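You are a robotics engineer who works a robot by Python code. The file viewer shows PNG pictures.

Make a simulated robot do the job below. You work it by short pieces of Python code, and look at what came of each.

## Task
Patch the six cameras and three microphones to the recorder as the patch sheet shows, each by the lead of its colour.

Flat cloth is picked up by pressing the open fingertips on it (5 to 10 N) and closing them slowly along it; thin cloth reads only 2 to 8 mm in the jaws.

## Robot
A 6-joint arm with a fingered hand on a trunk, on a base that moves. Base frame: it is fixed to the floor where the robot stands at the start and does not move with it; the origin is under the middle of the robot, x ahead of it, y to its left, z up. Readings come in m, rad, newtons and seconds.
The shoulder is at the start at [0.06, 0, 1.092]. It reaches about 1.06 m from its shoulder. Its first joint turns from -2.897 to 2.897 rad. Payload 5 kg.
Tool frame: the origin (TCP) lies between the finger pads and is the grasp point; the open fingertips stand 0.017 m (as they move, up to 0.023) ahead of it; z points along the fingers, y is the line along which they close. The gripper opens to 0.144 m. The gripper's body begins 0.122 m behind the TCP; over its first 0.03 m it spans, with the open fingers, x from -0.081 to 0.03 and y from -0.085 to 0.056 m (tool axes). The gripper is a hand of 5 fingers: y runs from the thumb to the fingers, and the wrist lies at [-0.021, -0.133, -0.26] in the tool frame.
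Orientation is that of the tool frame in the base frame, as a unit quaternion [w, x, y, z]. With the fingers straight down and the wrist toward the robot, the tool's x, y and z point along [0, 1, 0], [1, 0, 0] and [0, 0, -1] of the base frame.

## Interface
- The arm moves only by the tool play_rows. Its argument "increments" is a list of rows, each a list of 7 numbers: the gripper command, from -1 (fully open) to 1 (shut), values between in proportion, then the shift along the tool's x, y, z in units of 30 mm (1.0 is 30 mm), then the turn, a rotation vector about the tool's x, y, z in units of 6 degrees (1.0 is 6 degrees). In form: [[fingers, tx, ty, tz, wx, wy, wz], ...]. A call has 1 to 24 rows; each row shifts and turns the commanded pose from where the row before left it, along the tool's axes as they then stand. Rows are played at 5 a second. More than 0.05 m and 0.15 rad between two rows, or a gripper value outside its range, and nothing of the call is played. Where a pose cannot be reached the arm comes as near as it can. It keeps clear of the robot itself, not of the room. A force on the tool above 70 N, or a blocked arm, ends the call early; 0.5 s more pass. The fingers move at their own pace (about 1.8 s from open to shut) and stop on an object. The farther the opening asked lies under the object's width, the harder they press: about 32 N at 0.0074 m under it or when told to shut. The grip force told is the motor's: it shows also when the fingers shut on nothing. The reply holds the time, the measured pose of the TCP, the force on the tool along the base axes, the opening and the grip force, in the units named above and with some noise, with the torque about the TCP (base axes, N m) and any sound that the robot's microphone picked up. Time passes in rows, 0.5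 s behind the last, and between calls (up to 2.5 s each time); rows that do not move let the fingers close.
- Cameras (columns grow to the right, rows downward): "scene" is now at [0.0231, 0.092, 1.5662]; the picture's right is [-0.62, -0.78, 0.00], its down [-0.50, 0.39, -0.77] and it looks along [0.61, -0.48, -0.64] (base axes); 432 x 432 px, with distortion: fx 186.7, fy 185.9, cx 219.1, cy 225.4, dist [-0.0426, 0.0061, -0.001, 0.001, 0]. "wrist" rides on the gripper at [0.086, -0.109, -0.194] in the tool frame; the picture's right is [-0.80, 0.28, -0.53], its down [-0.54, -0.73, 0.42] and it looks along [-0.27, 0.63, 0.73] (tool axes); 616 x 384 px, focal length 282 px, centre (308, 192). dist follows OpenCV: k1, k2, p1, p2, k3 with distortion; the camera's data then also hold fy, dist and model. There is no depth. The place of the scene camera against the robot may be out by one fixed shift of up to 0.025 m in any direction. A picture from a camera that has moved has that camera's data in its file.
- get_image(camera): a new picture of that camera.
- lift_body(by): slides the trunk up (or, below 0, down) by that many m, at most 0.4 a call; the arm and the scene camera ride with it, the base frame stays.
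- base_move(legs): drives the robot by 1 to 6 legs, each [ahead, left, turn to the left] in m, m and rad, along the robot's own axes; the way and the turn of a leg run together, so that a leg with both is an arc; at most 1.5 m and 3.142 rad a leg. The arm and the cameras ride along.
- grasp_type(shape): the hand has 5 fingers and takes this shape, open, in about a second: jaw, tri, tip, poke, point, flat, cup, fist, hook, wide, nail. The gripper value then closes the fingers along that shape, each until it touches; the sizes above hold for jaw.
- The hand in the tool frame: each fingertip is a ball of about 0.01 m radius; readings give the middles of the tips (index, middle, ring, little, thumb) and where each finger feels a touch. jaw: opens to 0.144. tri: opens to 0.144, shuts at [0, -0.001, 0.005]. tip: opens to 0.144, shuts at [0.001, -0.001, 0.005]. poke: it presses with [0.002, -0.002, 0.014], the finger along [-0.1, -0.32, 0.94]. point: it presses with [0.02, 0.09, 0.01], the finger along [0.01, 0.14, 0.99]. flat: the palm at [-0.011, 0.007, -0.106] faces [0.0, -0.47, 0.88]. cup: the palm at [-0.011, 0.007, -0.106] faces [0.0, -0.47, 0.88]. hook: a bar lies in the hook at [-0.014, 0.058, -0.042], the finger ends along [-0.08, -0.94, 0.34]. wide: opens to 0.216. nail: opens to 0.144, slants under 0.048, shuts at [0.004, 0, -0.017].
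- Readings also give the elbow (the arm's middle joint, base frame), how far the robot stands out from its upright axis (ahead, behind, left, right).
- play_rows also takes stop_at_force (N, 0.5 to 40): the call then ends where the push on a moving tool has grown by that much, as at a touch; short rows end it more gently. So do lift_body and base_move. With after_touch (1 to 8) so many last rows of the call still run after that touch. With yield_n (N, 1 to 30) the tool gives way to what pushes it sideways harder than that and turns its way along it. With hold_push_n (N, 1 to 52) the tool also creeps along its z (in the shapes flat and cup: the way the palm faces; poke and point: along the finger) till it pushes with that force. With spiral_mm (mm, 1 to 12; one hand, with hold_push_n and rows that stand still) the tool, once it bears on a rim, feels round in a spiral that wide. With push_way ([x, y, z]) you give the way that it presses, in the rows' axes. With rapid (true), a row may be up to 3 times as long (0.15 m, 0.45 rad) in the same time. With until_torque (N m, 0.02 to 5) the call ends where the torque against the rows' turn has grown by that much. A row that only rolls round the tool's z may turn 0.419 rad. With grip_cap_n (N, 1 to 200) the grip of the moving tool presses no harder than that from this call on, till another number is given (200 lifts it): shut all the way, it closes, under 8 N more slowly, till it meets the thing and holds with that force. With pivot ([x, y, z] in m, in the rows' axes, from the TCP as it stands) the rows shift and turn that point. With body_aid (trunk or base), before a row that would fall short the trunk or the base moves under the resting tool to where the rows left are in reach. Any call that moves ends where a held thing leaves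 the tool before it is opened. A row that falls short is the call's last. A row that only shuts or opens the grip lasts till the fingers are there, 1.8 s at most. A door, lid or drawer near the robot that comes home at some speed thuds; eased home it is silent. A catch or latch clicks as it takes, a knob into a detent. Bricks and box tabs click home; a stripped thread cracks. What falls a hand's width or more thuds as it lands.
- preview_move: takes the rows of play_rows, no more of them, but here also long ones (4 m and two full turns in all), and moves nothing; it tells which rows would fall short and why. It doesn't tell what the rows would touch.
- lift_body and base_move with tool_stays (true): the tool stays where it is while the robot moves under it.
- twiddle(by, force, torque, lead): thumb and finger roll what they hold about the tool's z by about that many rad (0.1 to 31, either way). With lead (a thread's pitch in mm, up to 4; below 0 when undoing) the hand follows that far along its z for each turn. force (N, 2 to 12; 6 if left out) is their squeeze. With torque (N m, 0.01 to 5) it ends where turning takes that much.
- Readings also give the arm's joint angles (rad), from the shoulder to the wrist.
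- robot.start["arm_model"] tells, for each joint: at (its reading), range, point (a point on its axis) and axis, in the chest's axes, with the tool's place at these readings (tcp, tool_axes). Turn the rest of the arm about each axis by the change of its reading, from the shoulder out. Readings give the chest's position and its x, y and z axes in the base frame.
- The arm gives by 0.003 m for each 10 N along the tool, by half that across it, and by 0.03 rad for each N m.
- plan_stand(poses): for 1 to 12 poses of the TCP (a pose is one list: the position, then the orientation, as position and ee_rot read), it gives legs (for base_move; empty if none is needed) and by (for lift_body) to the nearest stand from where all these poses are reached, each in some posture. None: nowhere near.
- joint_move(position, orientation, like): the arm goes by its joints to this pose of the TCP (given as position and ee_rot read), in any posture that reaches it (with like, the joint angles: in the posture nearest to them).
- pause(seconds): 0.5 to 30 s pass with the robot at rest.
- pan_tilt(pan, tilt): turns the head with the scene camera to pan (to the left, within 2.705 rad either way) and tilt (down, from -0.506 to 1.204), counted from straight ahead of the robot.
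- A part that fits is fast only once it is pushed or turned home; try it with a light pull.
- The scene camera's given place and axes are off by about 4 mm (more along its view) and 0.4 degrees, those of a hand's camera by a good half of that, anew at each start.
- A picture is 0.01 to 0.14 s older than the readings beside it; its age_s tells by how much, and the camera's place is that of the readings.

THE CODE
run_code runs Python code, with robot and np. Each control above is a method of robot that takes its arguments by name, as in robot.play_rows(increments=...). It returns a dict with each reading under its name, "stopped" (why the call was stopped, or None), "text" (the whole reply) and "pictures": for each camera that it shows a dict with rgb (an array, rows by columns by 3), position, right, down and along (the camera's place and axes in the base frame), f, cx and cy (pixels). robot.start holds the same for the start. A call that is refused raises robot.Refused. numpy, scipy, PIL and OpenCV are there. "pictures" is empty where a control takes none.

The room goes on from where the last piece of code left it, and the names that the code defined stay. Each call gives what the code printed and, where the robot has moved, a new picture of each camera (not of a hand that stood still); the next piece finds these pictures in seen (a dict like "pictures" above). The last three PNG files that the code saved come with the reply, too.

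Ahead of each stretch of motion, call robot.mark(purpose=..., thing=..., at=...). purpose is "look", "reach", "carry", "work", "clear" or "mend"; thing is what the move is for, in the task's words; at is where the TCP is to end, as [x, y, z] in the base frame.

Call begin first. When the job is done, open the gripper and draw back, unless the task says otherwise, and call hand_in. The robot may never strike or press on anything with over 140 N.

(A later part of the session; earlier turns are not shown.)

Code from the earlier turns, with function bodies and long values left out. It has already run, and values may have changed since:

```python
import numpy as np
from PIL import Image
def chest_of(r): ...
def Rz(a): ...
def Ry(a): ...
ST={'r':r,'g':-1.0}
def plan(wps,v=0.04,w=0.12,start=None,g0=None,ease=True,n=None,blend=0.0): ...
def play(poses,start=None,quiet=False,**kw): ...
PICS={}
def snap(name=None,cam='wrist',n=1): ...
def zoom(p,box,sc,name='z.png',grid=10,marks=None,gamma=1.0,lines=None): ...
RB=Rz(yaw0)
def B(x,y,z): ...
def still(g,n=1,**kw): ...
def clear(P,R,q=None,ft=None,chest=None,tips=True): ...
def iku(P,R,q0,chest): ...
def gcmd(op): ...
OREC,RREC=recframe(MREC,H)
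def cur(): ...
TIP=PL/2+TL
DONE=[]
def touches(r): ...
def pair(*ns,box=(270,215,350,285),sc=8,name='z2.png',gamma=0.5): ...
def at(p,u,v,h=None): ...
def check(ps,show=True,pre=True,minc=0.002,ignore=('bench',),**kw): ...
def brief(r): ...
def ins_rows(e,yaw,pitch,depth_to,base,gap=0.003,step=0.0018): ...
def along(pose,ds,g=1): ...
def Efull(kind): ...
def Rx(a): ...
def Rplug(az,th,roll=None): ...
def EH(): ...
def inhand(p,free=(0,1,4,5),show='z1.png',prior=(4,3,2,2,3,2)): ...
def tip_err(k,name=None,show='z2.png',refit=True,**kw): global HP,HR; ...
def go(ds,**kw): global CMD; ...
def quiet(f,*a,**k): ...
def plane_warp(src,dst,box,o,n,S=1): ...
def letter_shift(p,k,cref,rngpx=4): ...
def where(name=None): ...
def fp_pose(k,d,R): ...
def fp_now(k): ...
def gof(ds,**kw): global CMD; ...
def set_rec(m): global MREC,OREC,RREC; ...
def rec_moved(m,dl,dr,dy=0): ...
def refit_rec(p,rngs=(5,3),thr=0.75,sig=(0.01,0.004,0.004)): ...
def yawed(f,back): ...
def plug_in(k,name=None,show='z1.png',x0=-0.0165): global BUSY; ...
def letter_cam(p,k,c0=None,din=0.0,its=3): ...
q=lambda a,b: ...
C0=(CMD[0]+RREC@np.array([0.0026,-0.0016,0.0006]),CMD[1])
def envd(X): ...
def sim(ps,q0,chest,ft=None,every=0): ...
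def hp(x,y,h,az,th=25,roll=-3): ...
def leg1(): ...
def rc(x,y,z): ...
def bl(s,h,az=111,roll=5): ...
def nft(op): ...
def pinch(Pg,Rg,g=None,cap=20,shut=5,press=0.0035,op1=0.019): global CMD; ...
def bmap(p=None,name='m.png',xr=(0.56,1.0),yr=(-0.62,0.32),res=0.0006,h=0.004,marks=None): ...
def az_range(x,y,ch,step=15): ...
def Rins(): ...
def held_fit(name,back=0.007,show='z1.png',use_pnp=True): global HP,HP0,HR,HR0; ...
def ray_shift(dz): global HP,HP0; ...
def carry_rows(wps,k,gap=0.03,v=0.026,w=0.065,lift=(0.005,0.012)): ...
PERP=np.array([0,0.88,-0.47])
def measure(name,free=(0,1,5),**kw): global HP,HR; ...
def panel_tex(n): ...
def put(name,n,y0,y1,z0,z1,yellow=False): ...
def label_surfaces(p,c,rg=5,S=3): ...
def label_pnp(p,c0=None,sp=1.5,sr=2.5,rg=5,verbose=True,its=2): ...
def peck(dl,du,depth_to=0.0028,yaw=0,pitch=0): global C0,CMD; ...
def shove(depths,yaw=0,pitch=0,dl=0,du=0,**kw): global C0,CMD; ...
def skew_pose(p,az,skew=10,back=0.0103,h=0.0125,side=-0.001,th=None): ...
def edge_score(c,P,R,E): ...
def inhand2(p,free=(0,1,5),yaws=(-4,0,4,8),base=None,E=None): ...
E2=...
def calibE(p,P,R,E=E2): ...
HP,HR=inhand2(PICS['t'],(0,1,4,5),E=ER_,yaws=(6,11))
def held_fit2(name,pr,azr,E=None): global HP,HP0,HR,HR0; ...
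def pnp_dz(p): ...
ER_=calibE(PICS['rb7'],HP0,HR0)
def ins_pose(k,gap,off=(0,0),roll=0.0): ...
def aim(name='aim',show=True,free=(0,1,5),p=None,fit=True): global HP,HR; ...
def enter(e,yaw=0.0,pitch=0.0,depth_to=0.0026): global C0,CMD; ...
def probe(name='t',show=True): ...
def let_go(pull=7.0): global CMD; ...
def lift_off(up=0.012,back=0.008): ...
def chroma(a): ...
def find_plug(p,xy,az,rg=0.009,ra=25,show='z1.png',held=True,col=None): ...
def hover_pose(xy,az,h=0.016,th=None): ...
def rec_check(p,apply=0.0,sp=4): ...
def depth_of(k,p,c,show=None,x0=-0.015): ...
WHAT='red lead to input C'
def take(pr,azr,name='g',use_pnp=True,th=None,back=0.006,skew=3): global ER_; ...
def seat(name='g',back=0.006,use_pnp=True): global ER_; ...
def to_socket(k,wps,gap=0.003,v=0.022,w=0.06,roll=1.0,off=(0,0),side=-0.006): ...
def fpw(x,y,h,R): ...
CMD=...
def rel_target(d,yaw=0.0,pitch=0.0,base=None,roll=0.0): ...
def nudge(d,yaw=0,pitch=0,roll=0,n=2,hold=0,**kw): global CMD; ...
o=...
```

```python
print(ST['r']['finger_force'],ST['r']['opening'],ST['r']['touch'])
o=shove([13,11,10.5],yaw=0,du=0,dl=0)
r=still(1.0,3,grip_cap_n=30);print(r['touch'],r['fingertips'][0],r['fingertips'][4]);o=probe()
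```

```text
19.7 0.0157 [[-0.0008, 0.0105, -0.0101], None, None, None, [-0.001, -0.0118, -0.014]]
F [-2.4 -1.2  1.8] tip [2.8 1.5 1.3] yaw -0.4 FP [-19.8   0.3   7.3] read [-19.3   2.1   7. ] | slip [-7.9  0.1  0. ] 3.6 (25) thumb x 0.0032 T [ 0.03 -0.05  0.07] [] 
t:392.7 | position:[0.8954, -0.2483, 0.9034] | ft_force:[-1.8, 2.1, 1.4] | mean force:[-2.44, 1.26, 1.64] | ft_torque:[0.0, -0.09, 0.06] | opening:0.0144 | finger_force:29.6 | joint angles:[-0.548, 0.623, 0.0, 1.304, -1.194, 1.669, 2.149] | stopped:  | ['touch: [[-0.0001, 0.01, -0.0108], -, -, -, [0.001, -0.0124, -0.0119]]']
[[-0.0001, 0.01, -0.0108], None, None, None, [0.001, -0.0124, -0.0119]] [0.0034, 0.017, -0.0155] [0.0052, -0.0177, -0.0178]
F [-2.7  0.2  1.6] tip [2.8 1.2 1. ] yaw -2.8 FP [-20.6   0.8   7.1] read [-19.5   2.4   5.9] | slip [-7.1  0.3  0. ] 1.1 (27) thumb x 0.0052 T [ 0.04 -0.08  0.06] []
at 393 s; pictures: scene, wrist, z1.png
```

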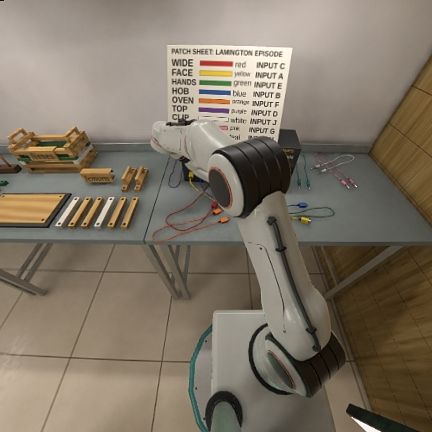

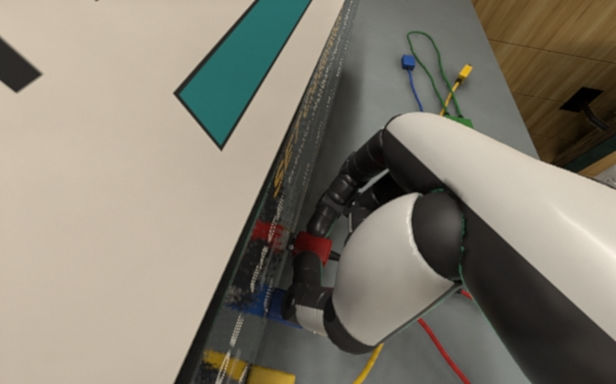

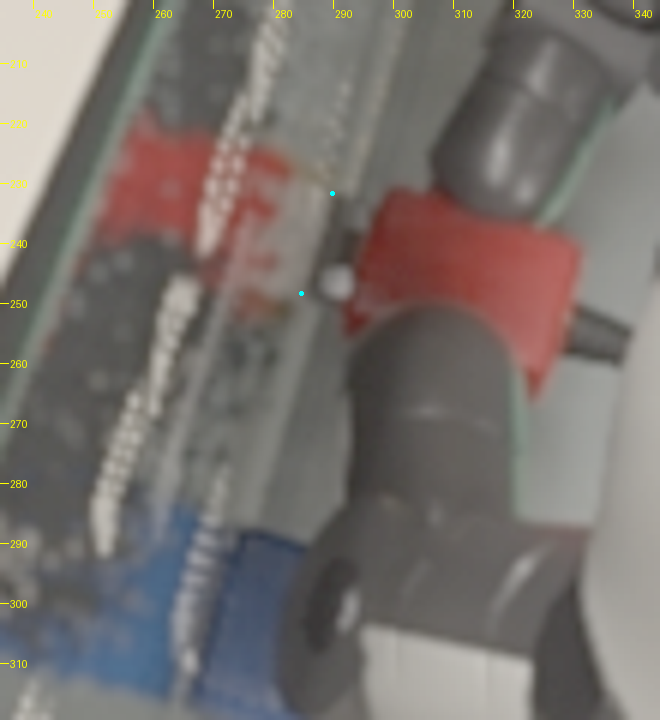

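```python
o=shove([12.3,14.2,16,17.8,17.8,17.8],yaw=0,du=0.6,dl=-0.6);print(ST['r']['finger_force'],ST['r']['opening'],ST['r']['touch'])
```

```text
F [-15.7  -0.6   2.5] tip [4.2 1.2 1.3] yaw -1.6 FP [-18.2   0.3   7.4] read [-17.7   2.1   7.2] | slip [-8.1  0.2  0. ] 2.6 (23) thumb x 0.0031 T [ 0.07 -0.17  0.01] [] 
30.3 0.0145 [[0.0, 0.0111, -0.01], None, None, None, [0.0004, -0.013, -0.0127]]
at 394 s; pictures: scene, wrist, z1.png
```

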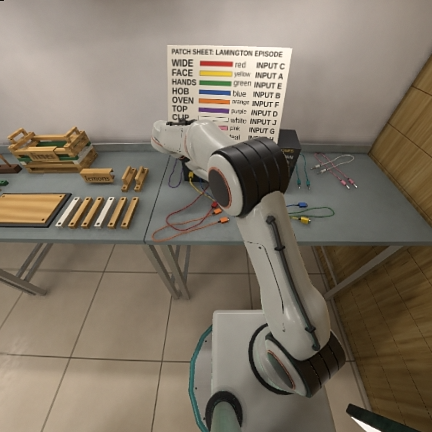

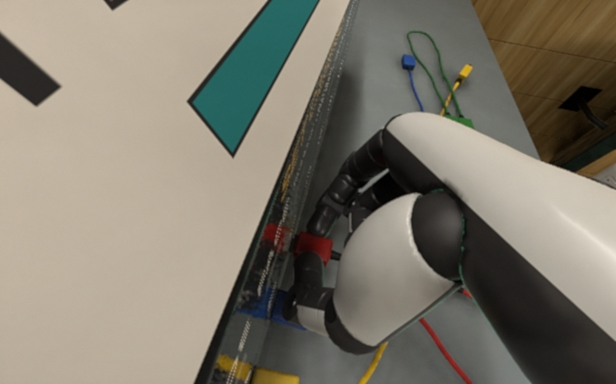

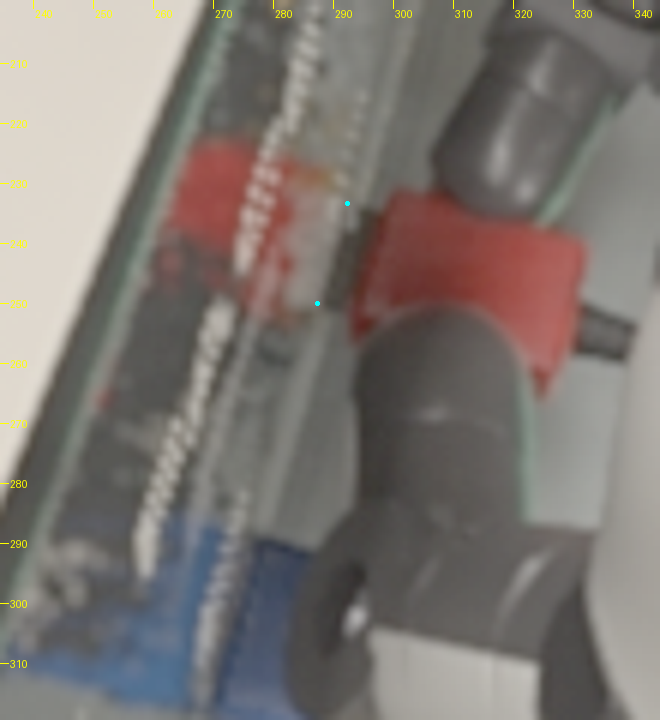

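```python
o=shove([19.4,21,21,21],yaw=0.3,du=0,dl=-0.3);print(ST['r']['finger_force'],ST['r']['opening'],ST['r']['touch'])
```

```text
F [-16.2   0.3   2.4] tip [8.9 1.5 1.8] yaw 0.3 FP [-15.2  -0.2   7.8] read [-14.2   1.6   8. ] | slip [-6.4  0.4  0. ] 4.5 (24) thumb x 0.0022 T [ 0.02 -0.21  0.05] [] 
30.5 0.0145 [[-0.0009, 0.0108, -0.0098], None, None, None, [-0.0005, -0.0122, -0.0128]]
at 395 s; pictures: scene, wrist, z1.png
```

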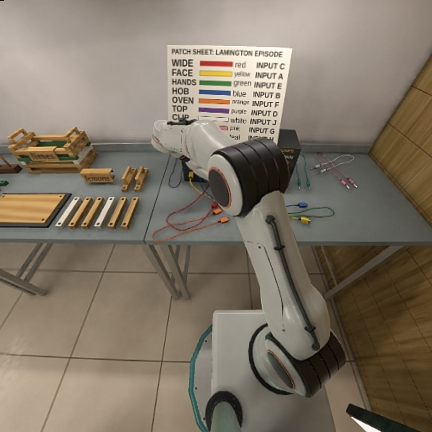

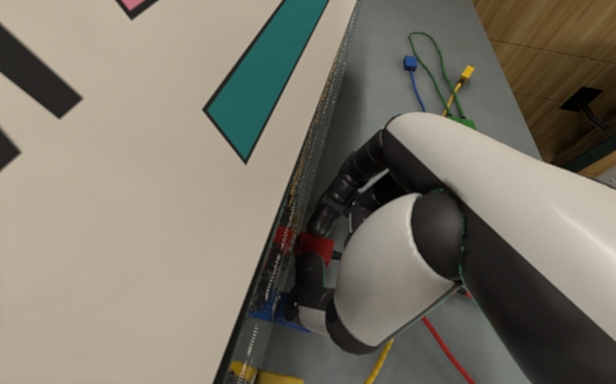

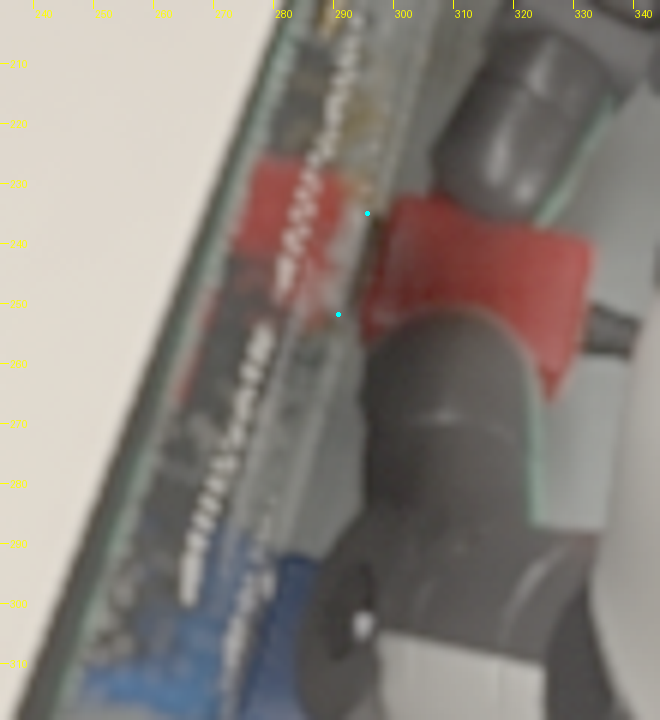

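```python
o=shove([22.3,23.6,23.6,23.6],yaw=0,du=0,dl=0);print(ST['r']['finger_force'],ST['r']['opening'],ST['r']['touch'])
```

```text
F [-13.4  -0.9   2.9] tip [18.2  4.4  2.4] yaw -0.4 FP [-11.5   2.6   8.3] read [-11.1   1.3   8.5] | slip [-0.9  1.2  0. ] 4.0 (23) thumb x 0.0007 T [ 0.09 -0.13  0.01] ['heard: snap'] 
29.8 0.0143 [[-0.0003, 0.0114, -0.0102], None, None, None, [-0.0023, -0.0122, -0.0132]]
at 396 s; pictures: scene, wrist, z1.png
```

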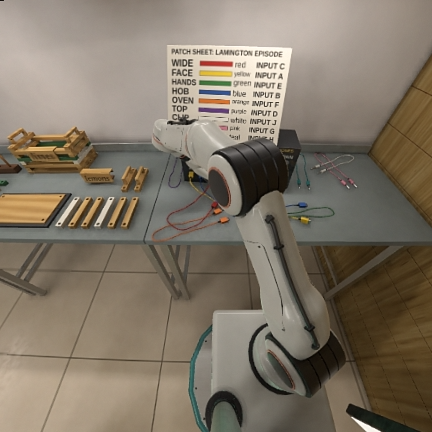

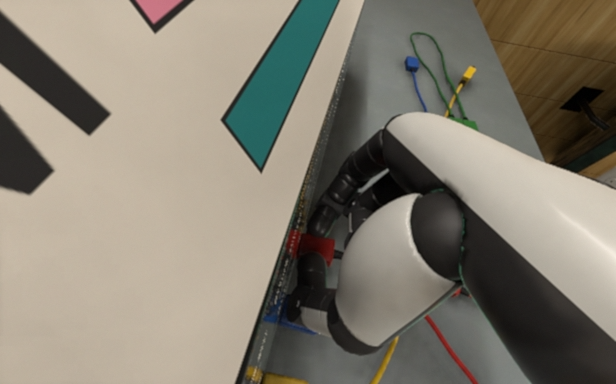

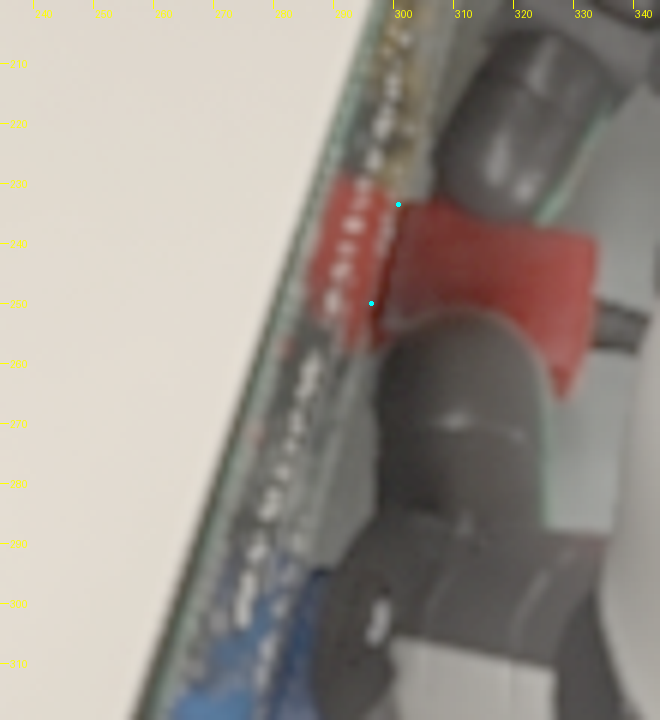

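```python
def let_go(pullN=2.5,k=2.0):
    """unload to a light pull and read the force"""
    global CMD
    a=RREC[:,0];r=ST['r'];F=-(np.array(r.get('mean force',r['ft_force']))@a)
    d0=(CMD[0]-C0[0])@a*1000;pull=d0-(F+pullN)/k
    ps=[(C0[0]+a*d*1e-3,C0[1],1) for d in ((d0+pull)/2,pull,pull,pull)]
    robot.mark(purpose='work',thing=WHAT+': light pull',at=ps[-1][0].tolist())
    r=play(ps,start=CMD,quiet=True);CMD=ps[-1][:2]
    print('pull',np.round(RREC.T@np.array(r['mean force']),1),[l for l in r['text'].split('\n') if 'heard' in l])
let_go();DONE.append('C')
g=gcmd(0.03)
xy=(0.795,0.022);az=np.radians(-40);Ph,Rh=hover_pose(xy,az,h=0.045)
ps=lift_off(up=0.014)
ps+=plan([(ps[-1][0]+B(-0.04,0.0,0.015),ps[-1][1],g),(Ph,Rh,g)],v=0.022,w=0.07,start=ps[-1][:2],g0=ps[-1][2],blend=1.0)
if check(ps,minc=-0.003):
    robot.mark(purpose='clear',thing=WHAT,at=ps[3][0].tolist())
    r=play(ps[:4],start=CMD,grip_cap_n=20);CMD=ps[3][:2]
    robot.mark(purpose='reach',thing='red lead, other end',at=Ph.tolist())
    r=play(ps[4:],start=CMD);CMD=ps[-1][:2]
    p=snap('h',n=4);Image.fromarray(p['rgb']).resize((1232,768),Image.BICUBIC).save('w.png')
    bmap(p,xr=(0.62,0.98),yr=(-0.2,0.2),res=0.0004)
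```

```text
pull [2.4 0.3 4.1] []
15 rows; ikerr 0.0 max dq 0.07 end q [-0.65  0.57  1.41 -1.23  2.11  2.38] {'bench': (0.047, 14), 'rec': (0.001, 0), 'sheet': (0.009, 0)}
t:399.3 | position:[0.8926, -0.2487, 0.9163] | ft_force:[-0.1, 0.4, -0.5] | ft_torque:[0.0, 0.06, 0.02] | opening:0.0246 | finger_force:0.1 | joint angles:[-0.548, 0.602, 0.0, 1.304, -1.199, 1.689, 2.122] | stopped:  | []
t:402.0 | position:[0.765, -0.2121, 0.902] | ft_force:[0.3, -0.1, -0.6] | ft_torque:[0.01, 0.0, 0.02] | opening:0.0277 | finger_force:0.1 | joint angles:[-0.651, 0.571, 0.0, 1.41, -1.229, 2.11, 2.379] | stopped:  | []
at 402 s; pictures: scene, wrist, w.png, m.png
```

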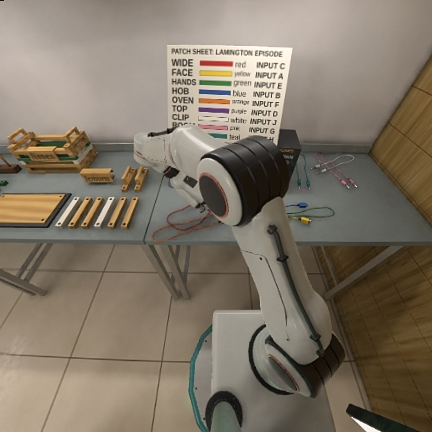

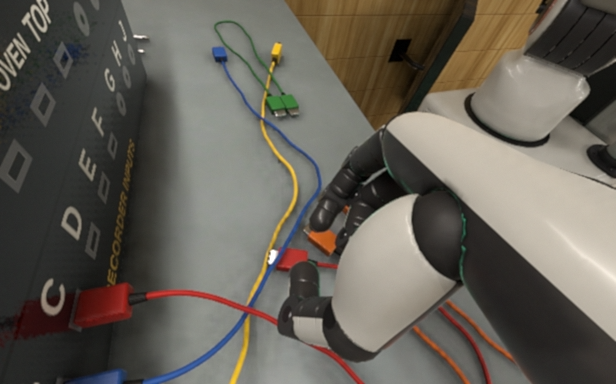

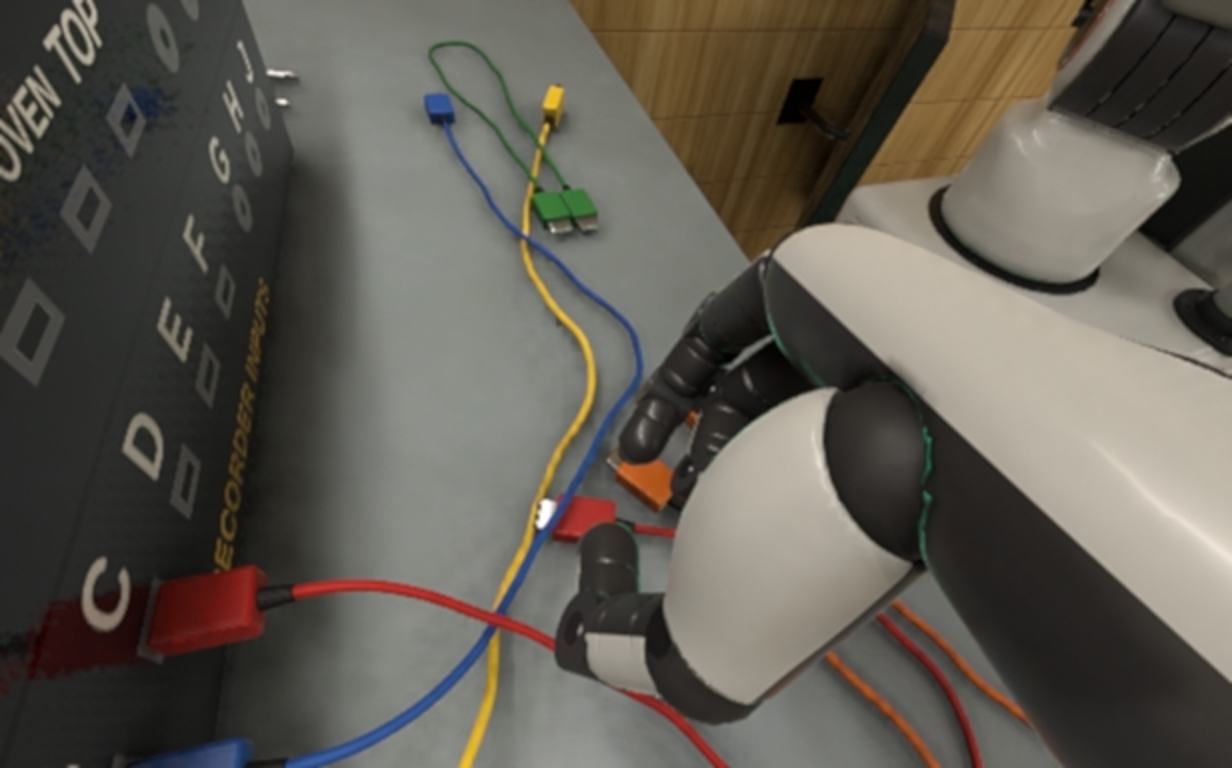

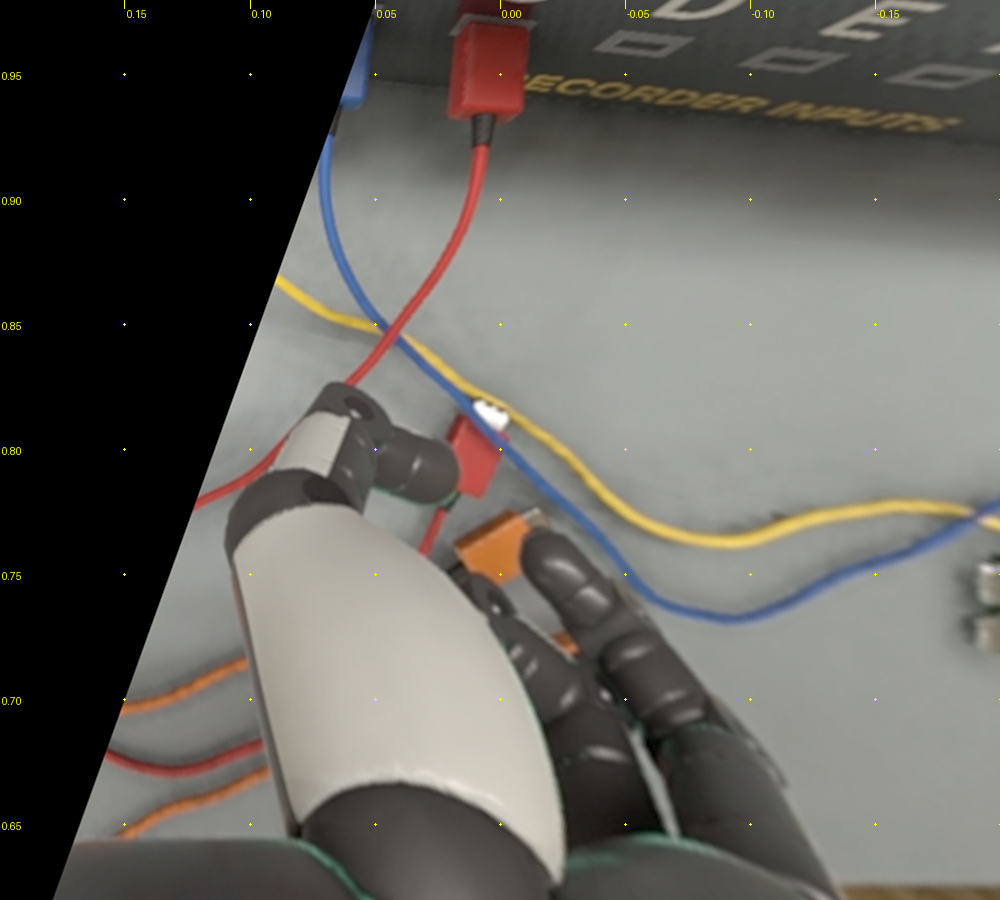

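```python
KK='WIDE';WHAT='red lead to camera WIDE'
p=snap('h',n=8)
pr,azr=find_plug(p,(0.797,0.011),np.radians(-24))
zoom(p,(255,195,365,295),9,'z2.png',gamma=0.7)
for u,v in ((303.5,229),(309,225),(309,237),(314,231)): print((u,v),np.round(at(p,u,v,0.008),4))
for u,v in ((308,237),(331,255),(336,240)): print((u,v),np.round(at(p,u,v,0.012),4))
```

```text
coarse 0.69 [0.798 0.015] -19
plug [0.7989 0.0138 0.8657] -26.1 {0: 0.03, 1: -0.32, 2: 0.23, 3: -0.78, 4: -0.06, 5: -0.32}
(303.5, 229) [ 0.7771 -0.0135  0.8677]
(309, 225) [ 0.7701 -0.0163  0.8677]
(309, 237) [ 0.7748 -0.0036  0.8677]
(314, 231) [ 0.7676 -0.0085  0.8677]
(308, 237) [ 0.777  -0.0021  0.8717]
(331, 255) [0.7625 0.0218 0.8717]
(336, 240) [0.7515 0.0087 0.8717]
at 402 s; pictures: z1.png, z2.png
```

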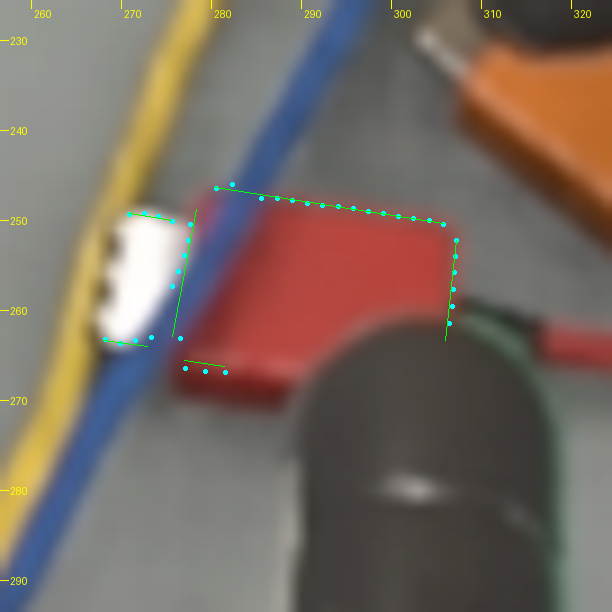

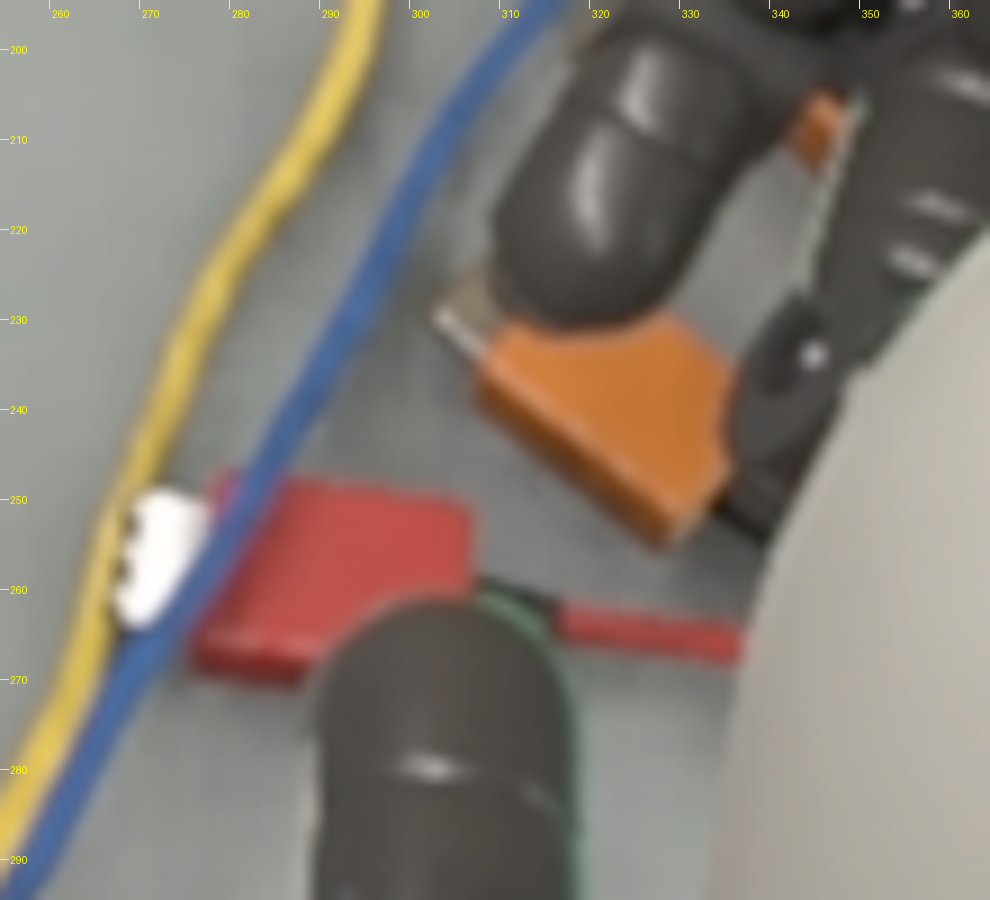

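```python
ROLL=np.radians(-2.5)
Pg,Rg=skew_pose(pr,azr,skew=3,back=0.0045,h=0.0125,side=0.0)
robot.mark(purpose='reach',thing=WHAT,at=Pg.tolist())
ok=pinch(Pg,Rg,g=gcmd(0.025),press=0.004)
p=snap('g',n=4);zoom(p,(255,175,365,295),8,'z2.png',gamma=0.7)
```

```text
t:407.1 | position:[0.7676, -0.223, 0.8549] | ft_force:[0.6, -1.4, 6.6] | mean force:[0.16, -0.71, 6.63] | ft_torque:[0.03, 0.02, 0.02] | opening:0.0159 | finger_force:19.9 | joint angles:[-0.672, 0.555, 0.0, 1.581, -1.223, 1.855, 2.402] | stopped:  | ['touch: [[0.0015, 0.0129, -0.0149], -, -, -, [0.0, -0.0103, -0.0126]]']
touch world [[0.7899, 0.0044, 0.0099], None, None, None, [0.7986, 0.0258, 0.0062]]
tips [0.0129 0.0125] tool [0.0042, 0.0165, -0.017] [0.0031, -0.0179, -0.0187]
at 407 s; pictures: scene, wrist, z2.png
```

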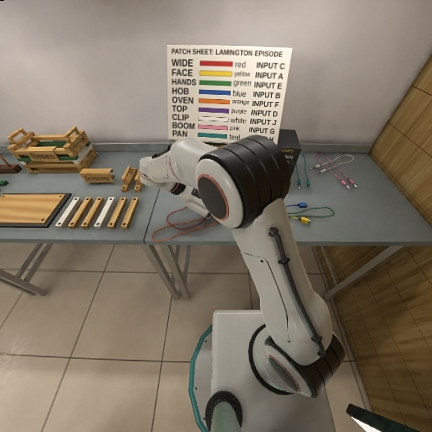

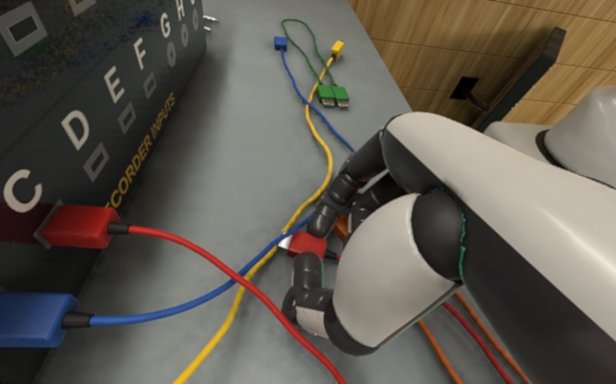

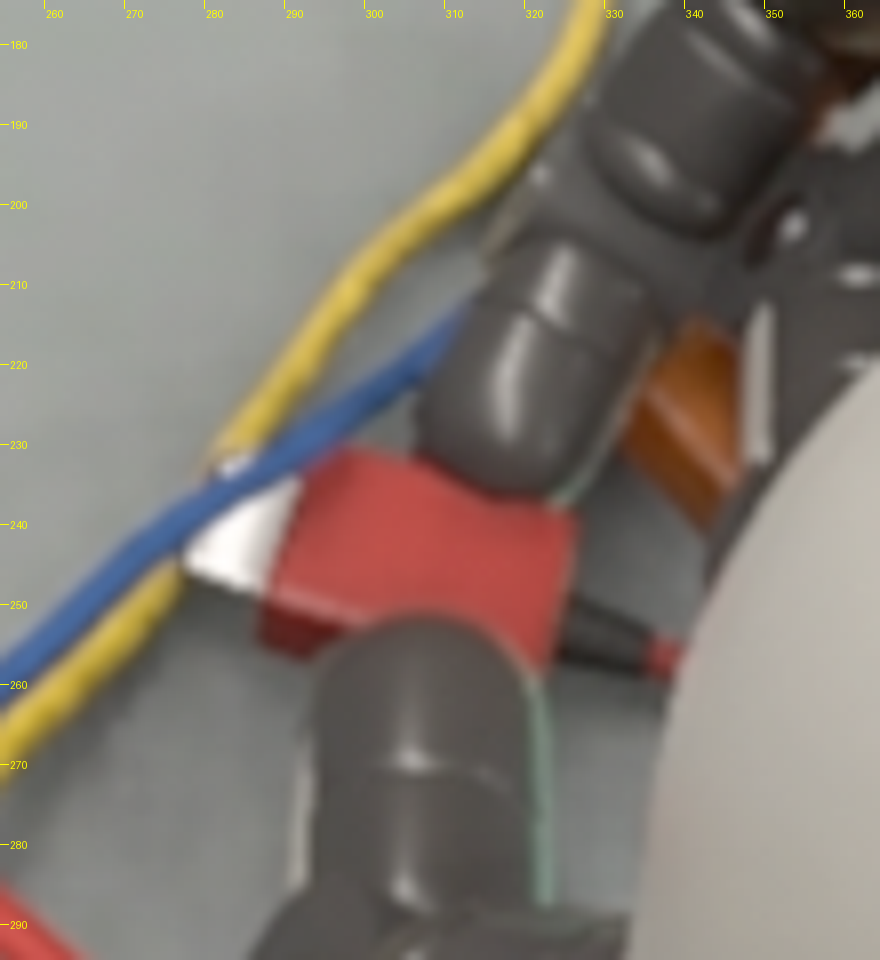

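```python
seat(back=0.004)
def home_clear(k,roll=1.0,extra=0.004):
    Pi,Ri=ins_pose(k,-0.0086-extra,roll=roll);q,e=iku(Pi,Ri,np.array(ST['r']['joint angles']),chest_of(ST['r']))
    print('at home',k,{a:round(b,3) for a,b in clear(Pi,Ri,q).items() if b<0.04},e)
home_clear('WIDE',0)
Pi,Ri=ins_pose('WIDE',0.003,roll=0);P0,R0=CMD;u=RB@np.array([np.cos(azr),np.sin(azr),0])
ps=[(P0+[0,0,0.006],R0,1),(P0+[0,0,0.014]-u*0.002,R0,1),(P0+[0,0,0.022]-u*0.010,R0,1)]
ps+=plan([(P0+[0,0,0.05]-u*0.016,R0,1),(fpw(0.83,0.07,0.125,Ri),Ri,1),(Pi-RREC[:,0]*0.025+[0,0,0.004],Ri,1),(Pi-RREC[:,0]*0.008+[0,0,0.001],Ri,1)],v=0.024,w=0.06,start=ps[-1][:2],g0=1,blend=1.0)
ps+=[(Pi-RREC[:,0]*0.003+[0,0,0.0003],Ri,1),(Pi,Ri,1)]
if check(ps):
    robot.mark(purpose='carry',thing=WHAT,at=ps[-1][0].tolist())
    r=play(ps,start=CMD);CMD=ps[-1][:2]
    e,ang=aim()
```

```text
held [ 4.15  0.71 -6.87] [-0.  -0.   0.7] {0: -0.07, 1: -0.52, 2: 0.3, 3: 0.0, 4: -0.3, 5: 0.2, 6: 0.45} finger mid [0.2 0.2 1. ]
pnp: plug too high by 1.19 tilt [  0.    0.1 -15.1]
held now [ 4.2  0.2 -7.7]
at home WIDE {'rec': 0.004, 'sheet': 0.012} 1.1641195170567858e-10
17 rows; ikerr 0.0 max dq 0.14 end q [-0.69  0.87  0.74 -1.56  2.24  1.67] {'bench': (0.004, 0), 'rec': (0.019, 16), 'sheet': (0.028, 16)}
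t:411.0 | position:[0.9224, -0.1598, 0.986] | ft_force:[0.2, 0.3, -1.0] | ft_torque:[-0.01, -0.03, -0.01] | opening:0.0149 | finger_force:20.0 | joint angles:[-0.689, 0.859, 0.0, 0.747, -1.559, 2.239, 1.672] | stopped:  | ['touch: [[0.0018, 0.01, -0.0131], -, -, -, [0.0011, -0.0098, -0.0124]]']
in hand [ 0.4  0.6 -0. ] [-0.  -4.4  3.9] {0: -0.27, 1: 0.1, 2: -0.04, 3: 0.16, 4: -0.17, 5: -0.13, 6: 0.13, 7: 0.17, 8: -0.01} score [41.9]
in hand [ 0.   0.6 -0. ] [-0.   0.   1.6] {0: -0.18, 1: 0.39, 2: -0.03, 3: 0.21, 4: -0.04, 5: -0.33, 6: 0.2, 7: 0.21, 8: -0.61} score [37.4, 37.4]
tip [-3.6  0.1  2.4] ang [0.1 0.1 1.4] | by reading [-2.5  0.6  1.6] | by cmd [-3.   1.3  0. ] F [ 0.1  0.4 -1. ] op 0.0149 thumb x 0.0019
at 411 s; pictures: scene, wrist, z2.png
```

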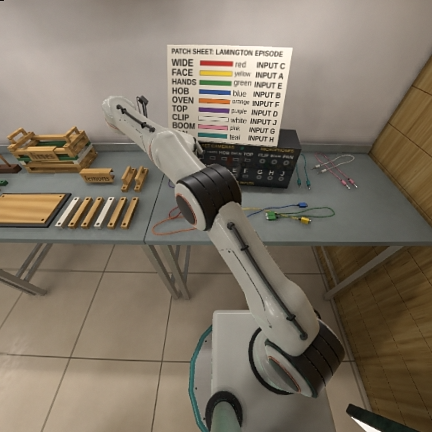

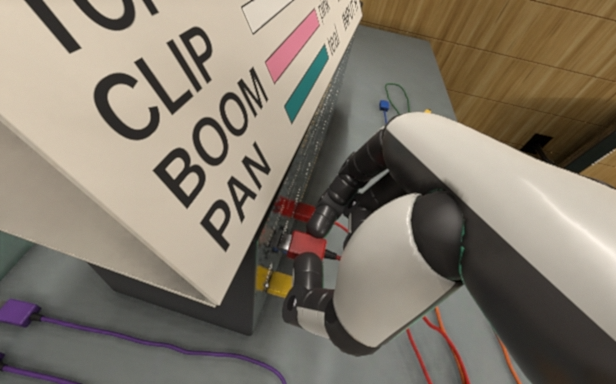

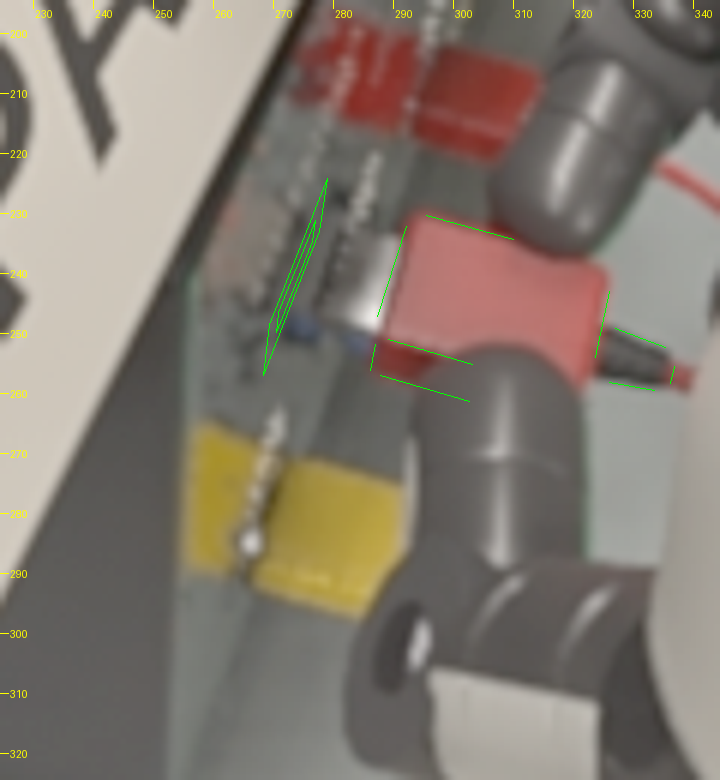

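```python
p=snap('aim',n=12)
c=label_pnp(p)
for nm in ('g','aim'):
    for E in (ER_,EH()+E2[4:7]+E2[8:]):
        for fr in ((0,1,4,5),(0,1,2,3,4,5)): inhand2(PICS[nm],fr,E=E,yaws=(0,))
pair('g','aim',box=(268,218,345,270),sc=10,gamma=0.7);print(ST['r']['fingertips'],ST['r']['touch'])
```

```text
labels FACE:0.84 HANDS:0.82 HOB:0.68 CLIP:-0.49 PAN:0.58 E:0.77 F:0.63 | shift [-1.  -0.2  0. ] rot [ 0.6 -0.4 -1. ]
in hand [-0.2 -0.  -0. ] [ 0.   2.1 -1.3] {0: 0.02, 1: 0.08, 2: -0.01, 3: -0.06, 4: -0.11, 5: -0.04, 6: 0.06, 7: -0.02} score [45.6]
in hand [-0.1 -0.4 -0.6] [ 0.3  1.3 -0.8] {0: 0.06, 1: 0.01, 2: 0.04, 3: -0.05, 4: -0.14, 5: 0.01, 6: 0.02, 7: -0.08, 8: -0.74} score [46.1]
in hand [-0.3 -0.1 -0. ] [ 0.   2.6 -0.7] {0: -0.02, 1: -0.47, 2: 0.2, 3: -0.01, 4: -0.21, 5: 0.15, 6: 0.34, 7: 0.06, 8: 0.06, 9: -0.02} score [42.1]
in hand [-0.4  0.3  0.7] [ 0.3  2.7 -0.7] {0: -0.04, 1: -0.43, 2: 0.14, 3: 0.01, 4: 0.21, 5: 0.09, 6: 0.41, 7: 0.13, 8: 0.02, 9: -0.01} score [41.9]
in hand [ 0.4  0.6 -0. ] [-0.  -4.4  3.9] {0: -0.27, 1: 0.1, 2: -0.03, 3: 0.15, 4: -0.15, 5: -0.12, 6: 0.14, 7: 0.17, 8: -0.0} score [41.8]
in hand [ 0.2 -0.8 -2.5] [ 0.9 -2.3  2.9] {0: -0.04, 1: 0.04, 2: 0.08, 3: 0.08, 4: -0.27, 5: -0.11, 6: 0.11, 7: -0.05, 8: -0.07} score [46.3]
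in hand [ 0.   0.4 -0. ] [-0.  -0.   2.1] {0: -0.34, 1: -0.35, 2: 0.12, 3: 0.03, 4: -0.06, 5: -0.07, 6: 0.43, 7: 0.2, 8: -0.17, 9: 0.14, 10: -0.56} score [41.0]
in hand [-0.1 -0.8 -2.1] [0.2 0.9 1.6] {0: -0.19, 1: -0.5, 2: 0.28, 3: -0.05, 4: -0.25, 5: -0.01, 6: 0.34, 7: 0.05, 8: -0.09, 9: 0.13, 10: -0.49} score [42.8]
[[0.0035, 0.0176, -0.0159], [-0.012, -0.0038, -0.0832], [-0.0366, -0.0077, -0.0922], [-0.0533, -0.0073, -0.1003], [0.0019, -0.0181, -0.0183]] [[0.0018, 0.01, -0.0131], None, None, None, [0.0011, -0.0098, -0.0124]]
at 411 s; pictures: z2.png
```

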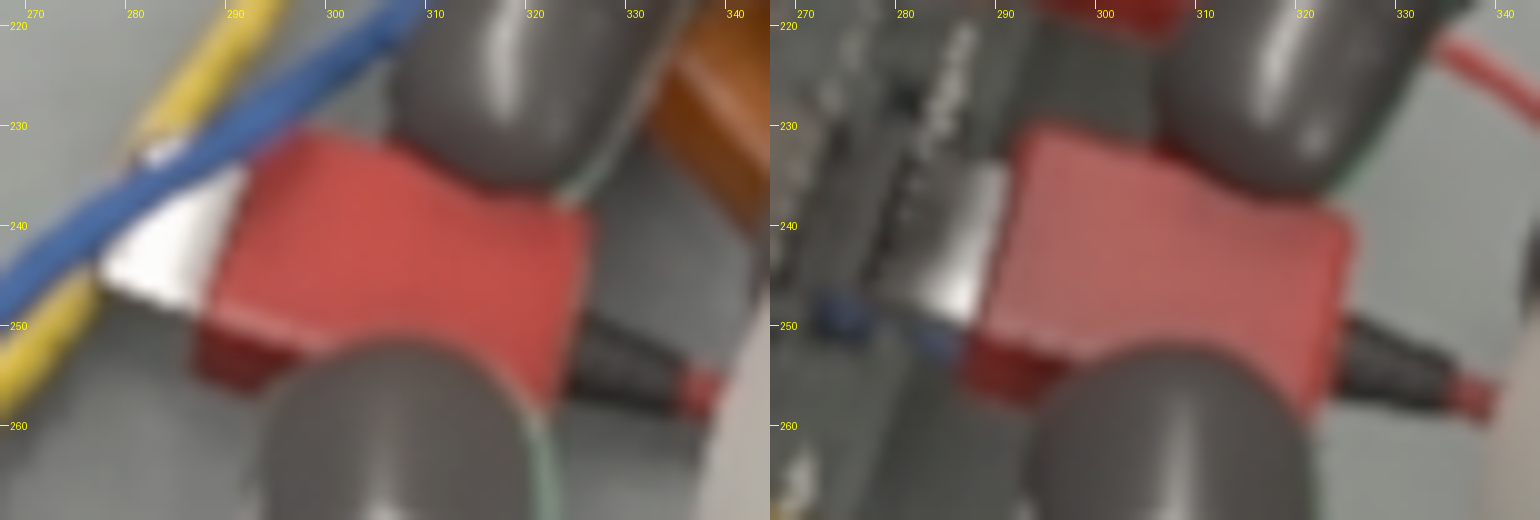

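```python
HP,HR=inhand2(PICS['aim'],(0,1,5),E=ER_,yaws=(0,3))
robot.mark(purpose='work',thing=WHAT,at=(CMD[0]+RREC[:,0]*0.012).tolist())
nudge([2.0,-0.1,-1.8],yaw=-1.0,n=2,hold=1)
e,ang=aim();c=label_pnp(PICS['aim'])
```

```text
in hand [ 0.   0.6 -0. ] [-0.  -0.   1.6] {0: -0.19, 1: 0.4, 2: -0.04, 3: 0.21, 4: -0.03, 5: -0.33, 6: 0.2, 7: 0.21, 8: -0.62} score [37.3, 37.3]
grip 20.1 0.0149 [[0.0023, 0.0103, -0.013], None, None, None, [0.0004, -0.0096, -0.0133]]
in hand [ 0.4  0.6 -0. ] [-0.  -3.8  3.6] {0: -0.25, 1: 0.14, 2: -0.0, 3: 0.18, 4: -0.02, 5: -0.15, 6: 0.14, 7: 0.16, 8: -0.13} score [39.1]
in hand [ 0.1  0.6 -0. ] [-0.   0.   1.6] {0: -0.2, 1: 0.5, 2: 0.01, 3: 0.2, 4: 0.07, 5: -0.33, 6: 0.18, 7: 0.2, 8: -0.63} score [36.4, 36.4]
tip [-2.1  0.   0.8] ang [-0.  -0.   0.6] | by reading [-1.2  0.5  0.8] | by cmd [-0.9  1.2 -1.8] F [-0.7 -0.2  1. ] op 0.0149 thumb x 0.0019
labels FACE:0.76 HANDS:0.68 CLIP:-0.57 PAN:0.70 E:0.73 | shift [-1.2 -0.5  0.2] rot [ 0.7 -0.3 -0.4]
at 412 s; pictures: scene, wrist, z2.png
```

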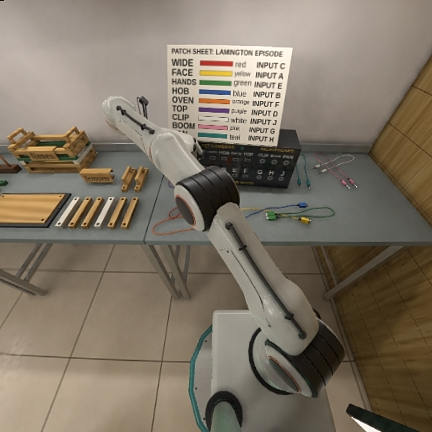

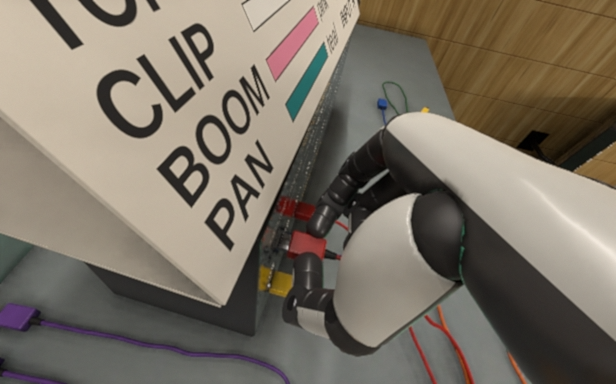

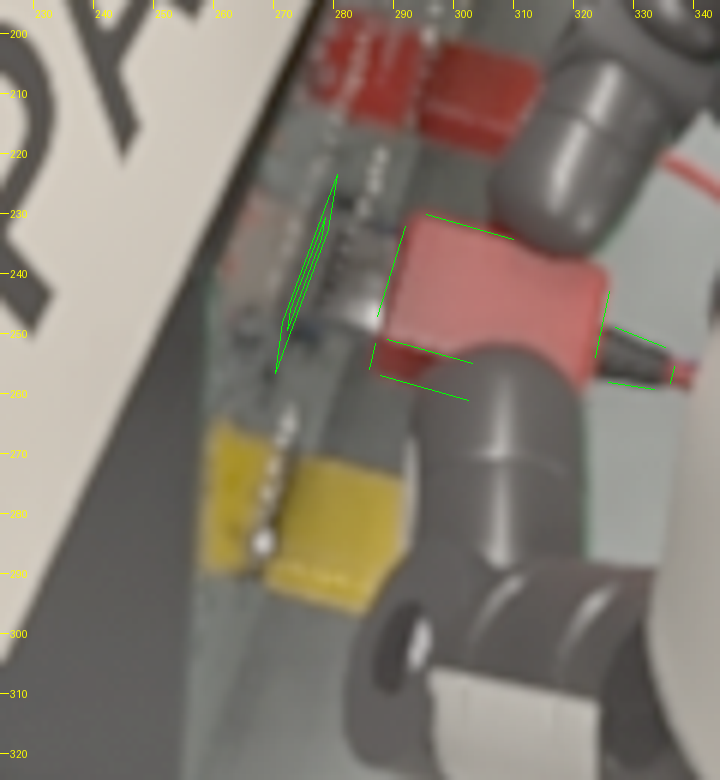

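```python
o=enter(np.array([-0.0020,-0.0001,0.0008]));print(ST['r']['finger_force'],ST['r']['touch'])
```

```text
F [-3.3 -0.7  0.1] tip [ 2.6  0.2 -1. ] yaw -2.0 FP [-24.8   0.7   6.7] read [-24.3   1.4   6.3] | slip [ 0.2 -0.3  0. ] -2.6 (36) thumb x 0.0038 T [ 0.03 -0.04  0.  ] [] 
19.9 [[0.0021, 0.0094, -0.0137], None, None, None, [0.0012, -0.0099, -0.0125]]
at 413 s; pictures: scene, wrist, z1.png
```

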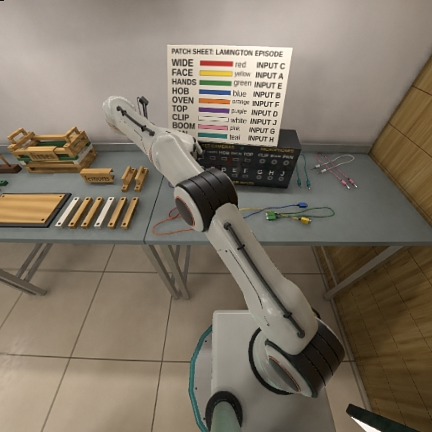

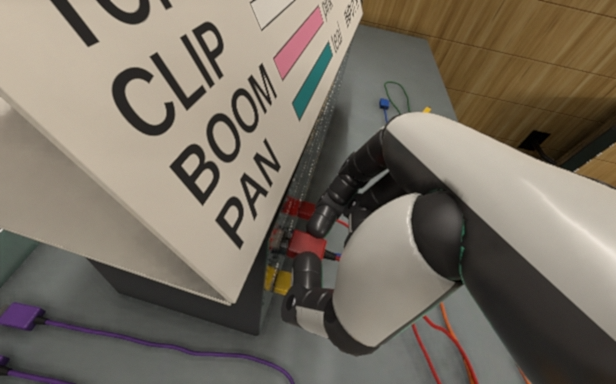

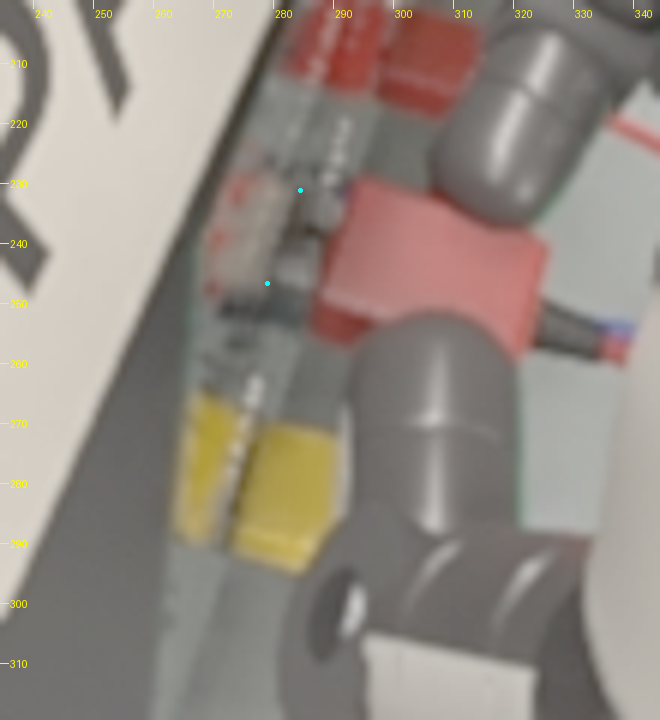

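```python
o=shove([2.6,2.6,4.2,5.8,7.4,7.4,7.4],yaw=0,du=0.3,dl=-0.8,grip_cap_n=30);print(ST['r']['finger_force'],ST['r']['opening'],ST['r']['touch'])
```

```text
F [-10.7  -4.2  -0.1] tip [ 7.9  0.2 -0.8] yaw 2.6 FP [-19.9  -1.    6.6] read [-20.5   1.5   6.8] | slip [ 0.4 -0.6  0. ] 2.9 (26) thumb x 0.0014 T [ 0.01 -0.2  -0.09] [] 
30.5 0.0139 [[0.0094, 0.011, -0.0121], None, None, None, [0.005, -0.0094, -0.0127]]
at 416 s; pictures: scene, wrist, z1.png
```

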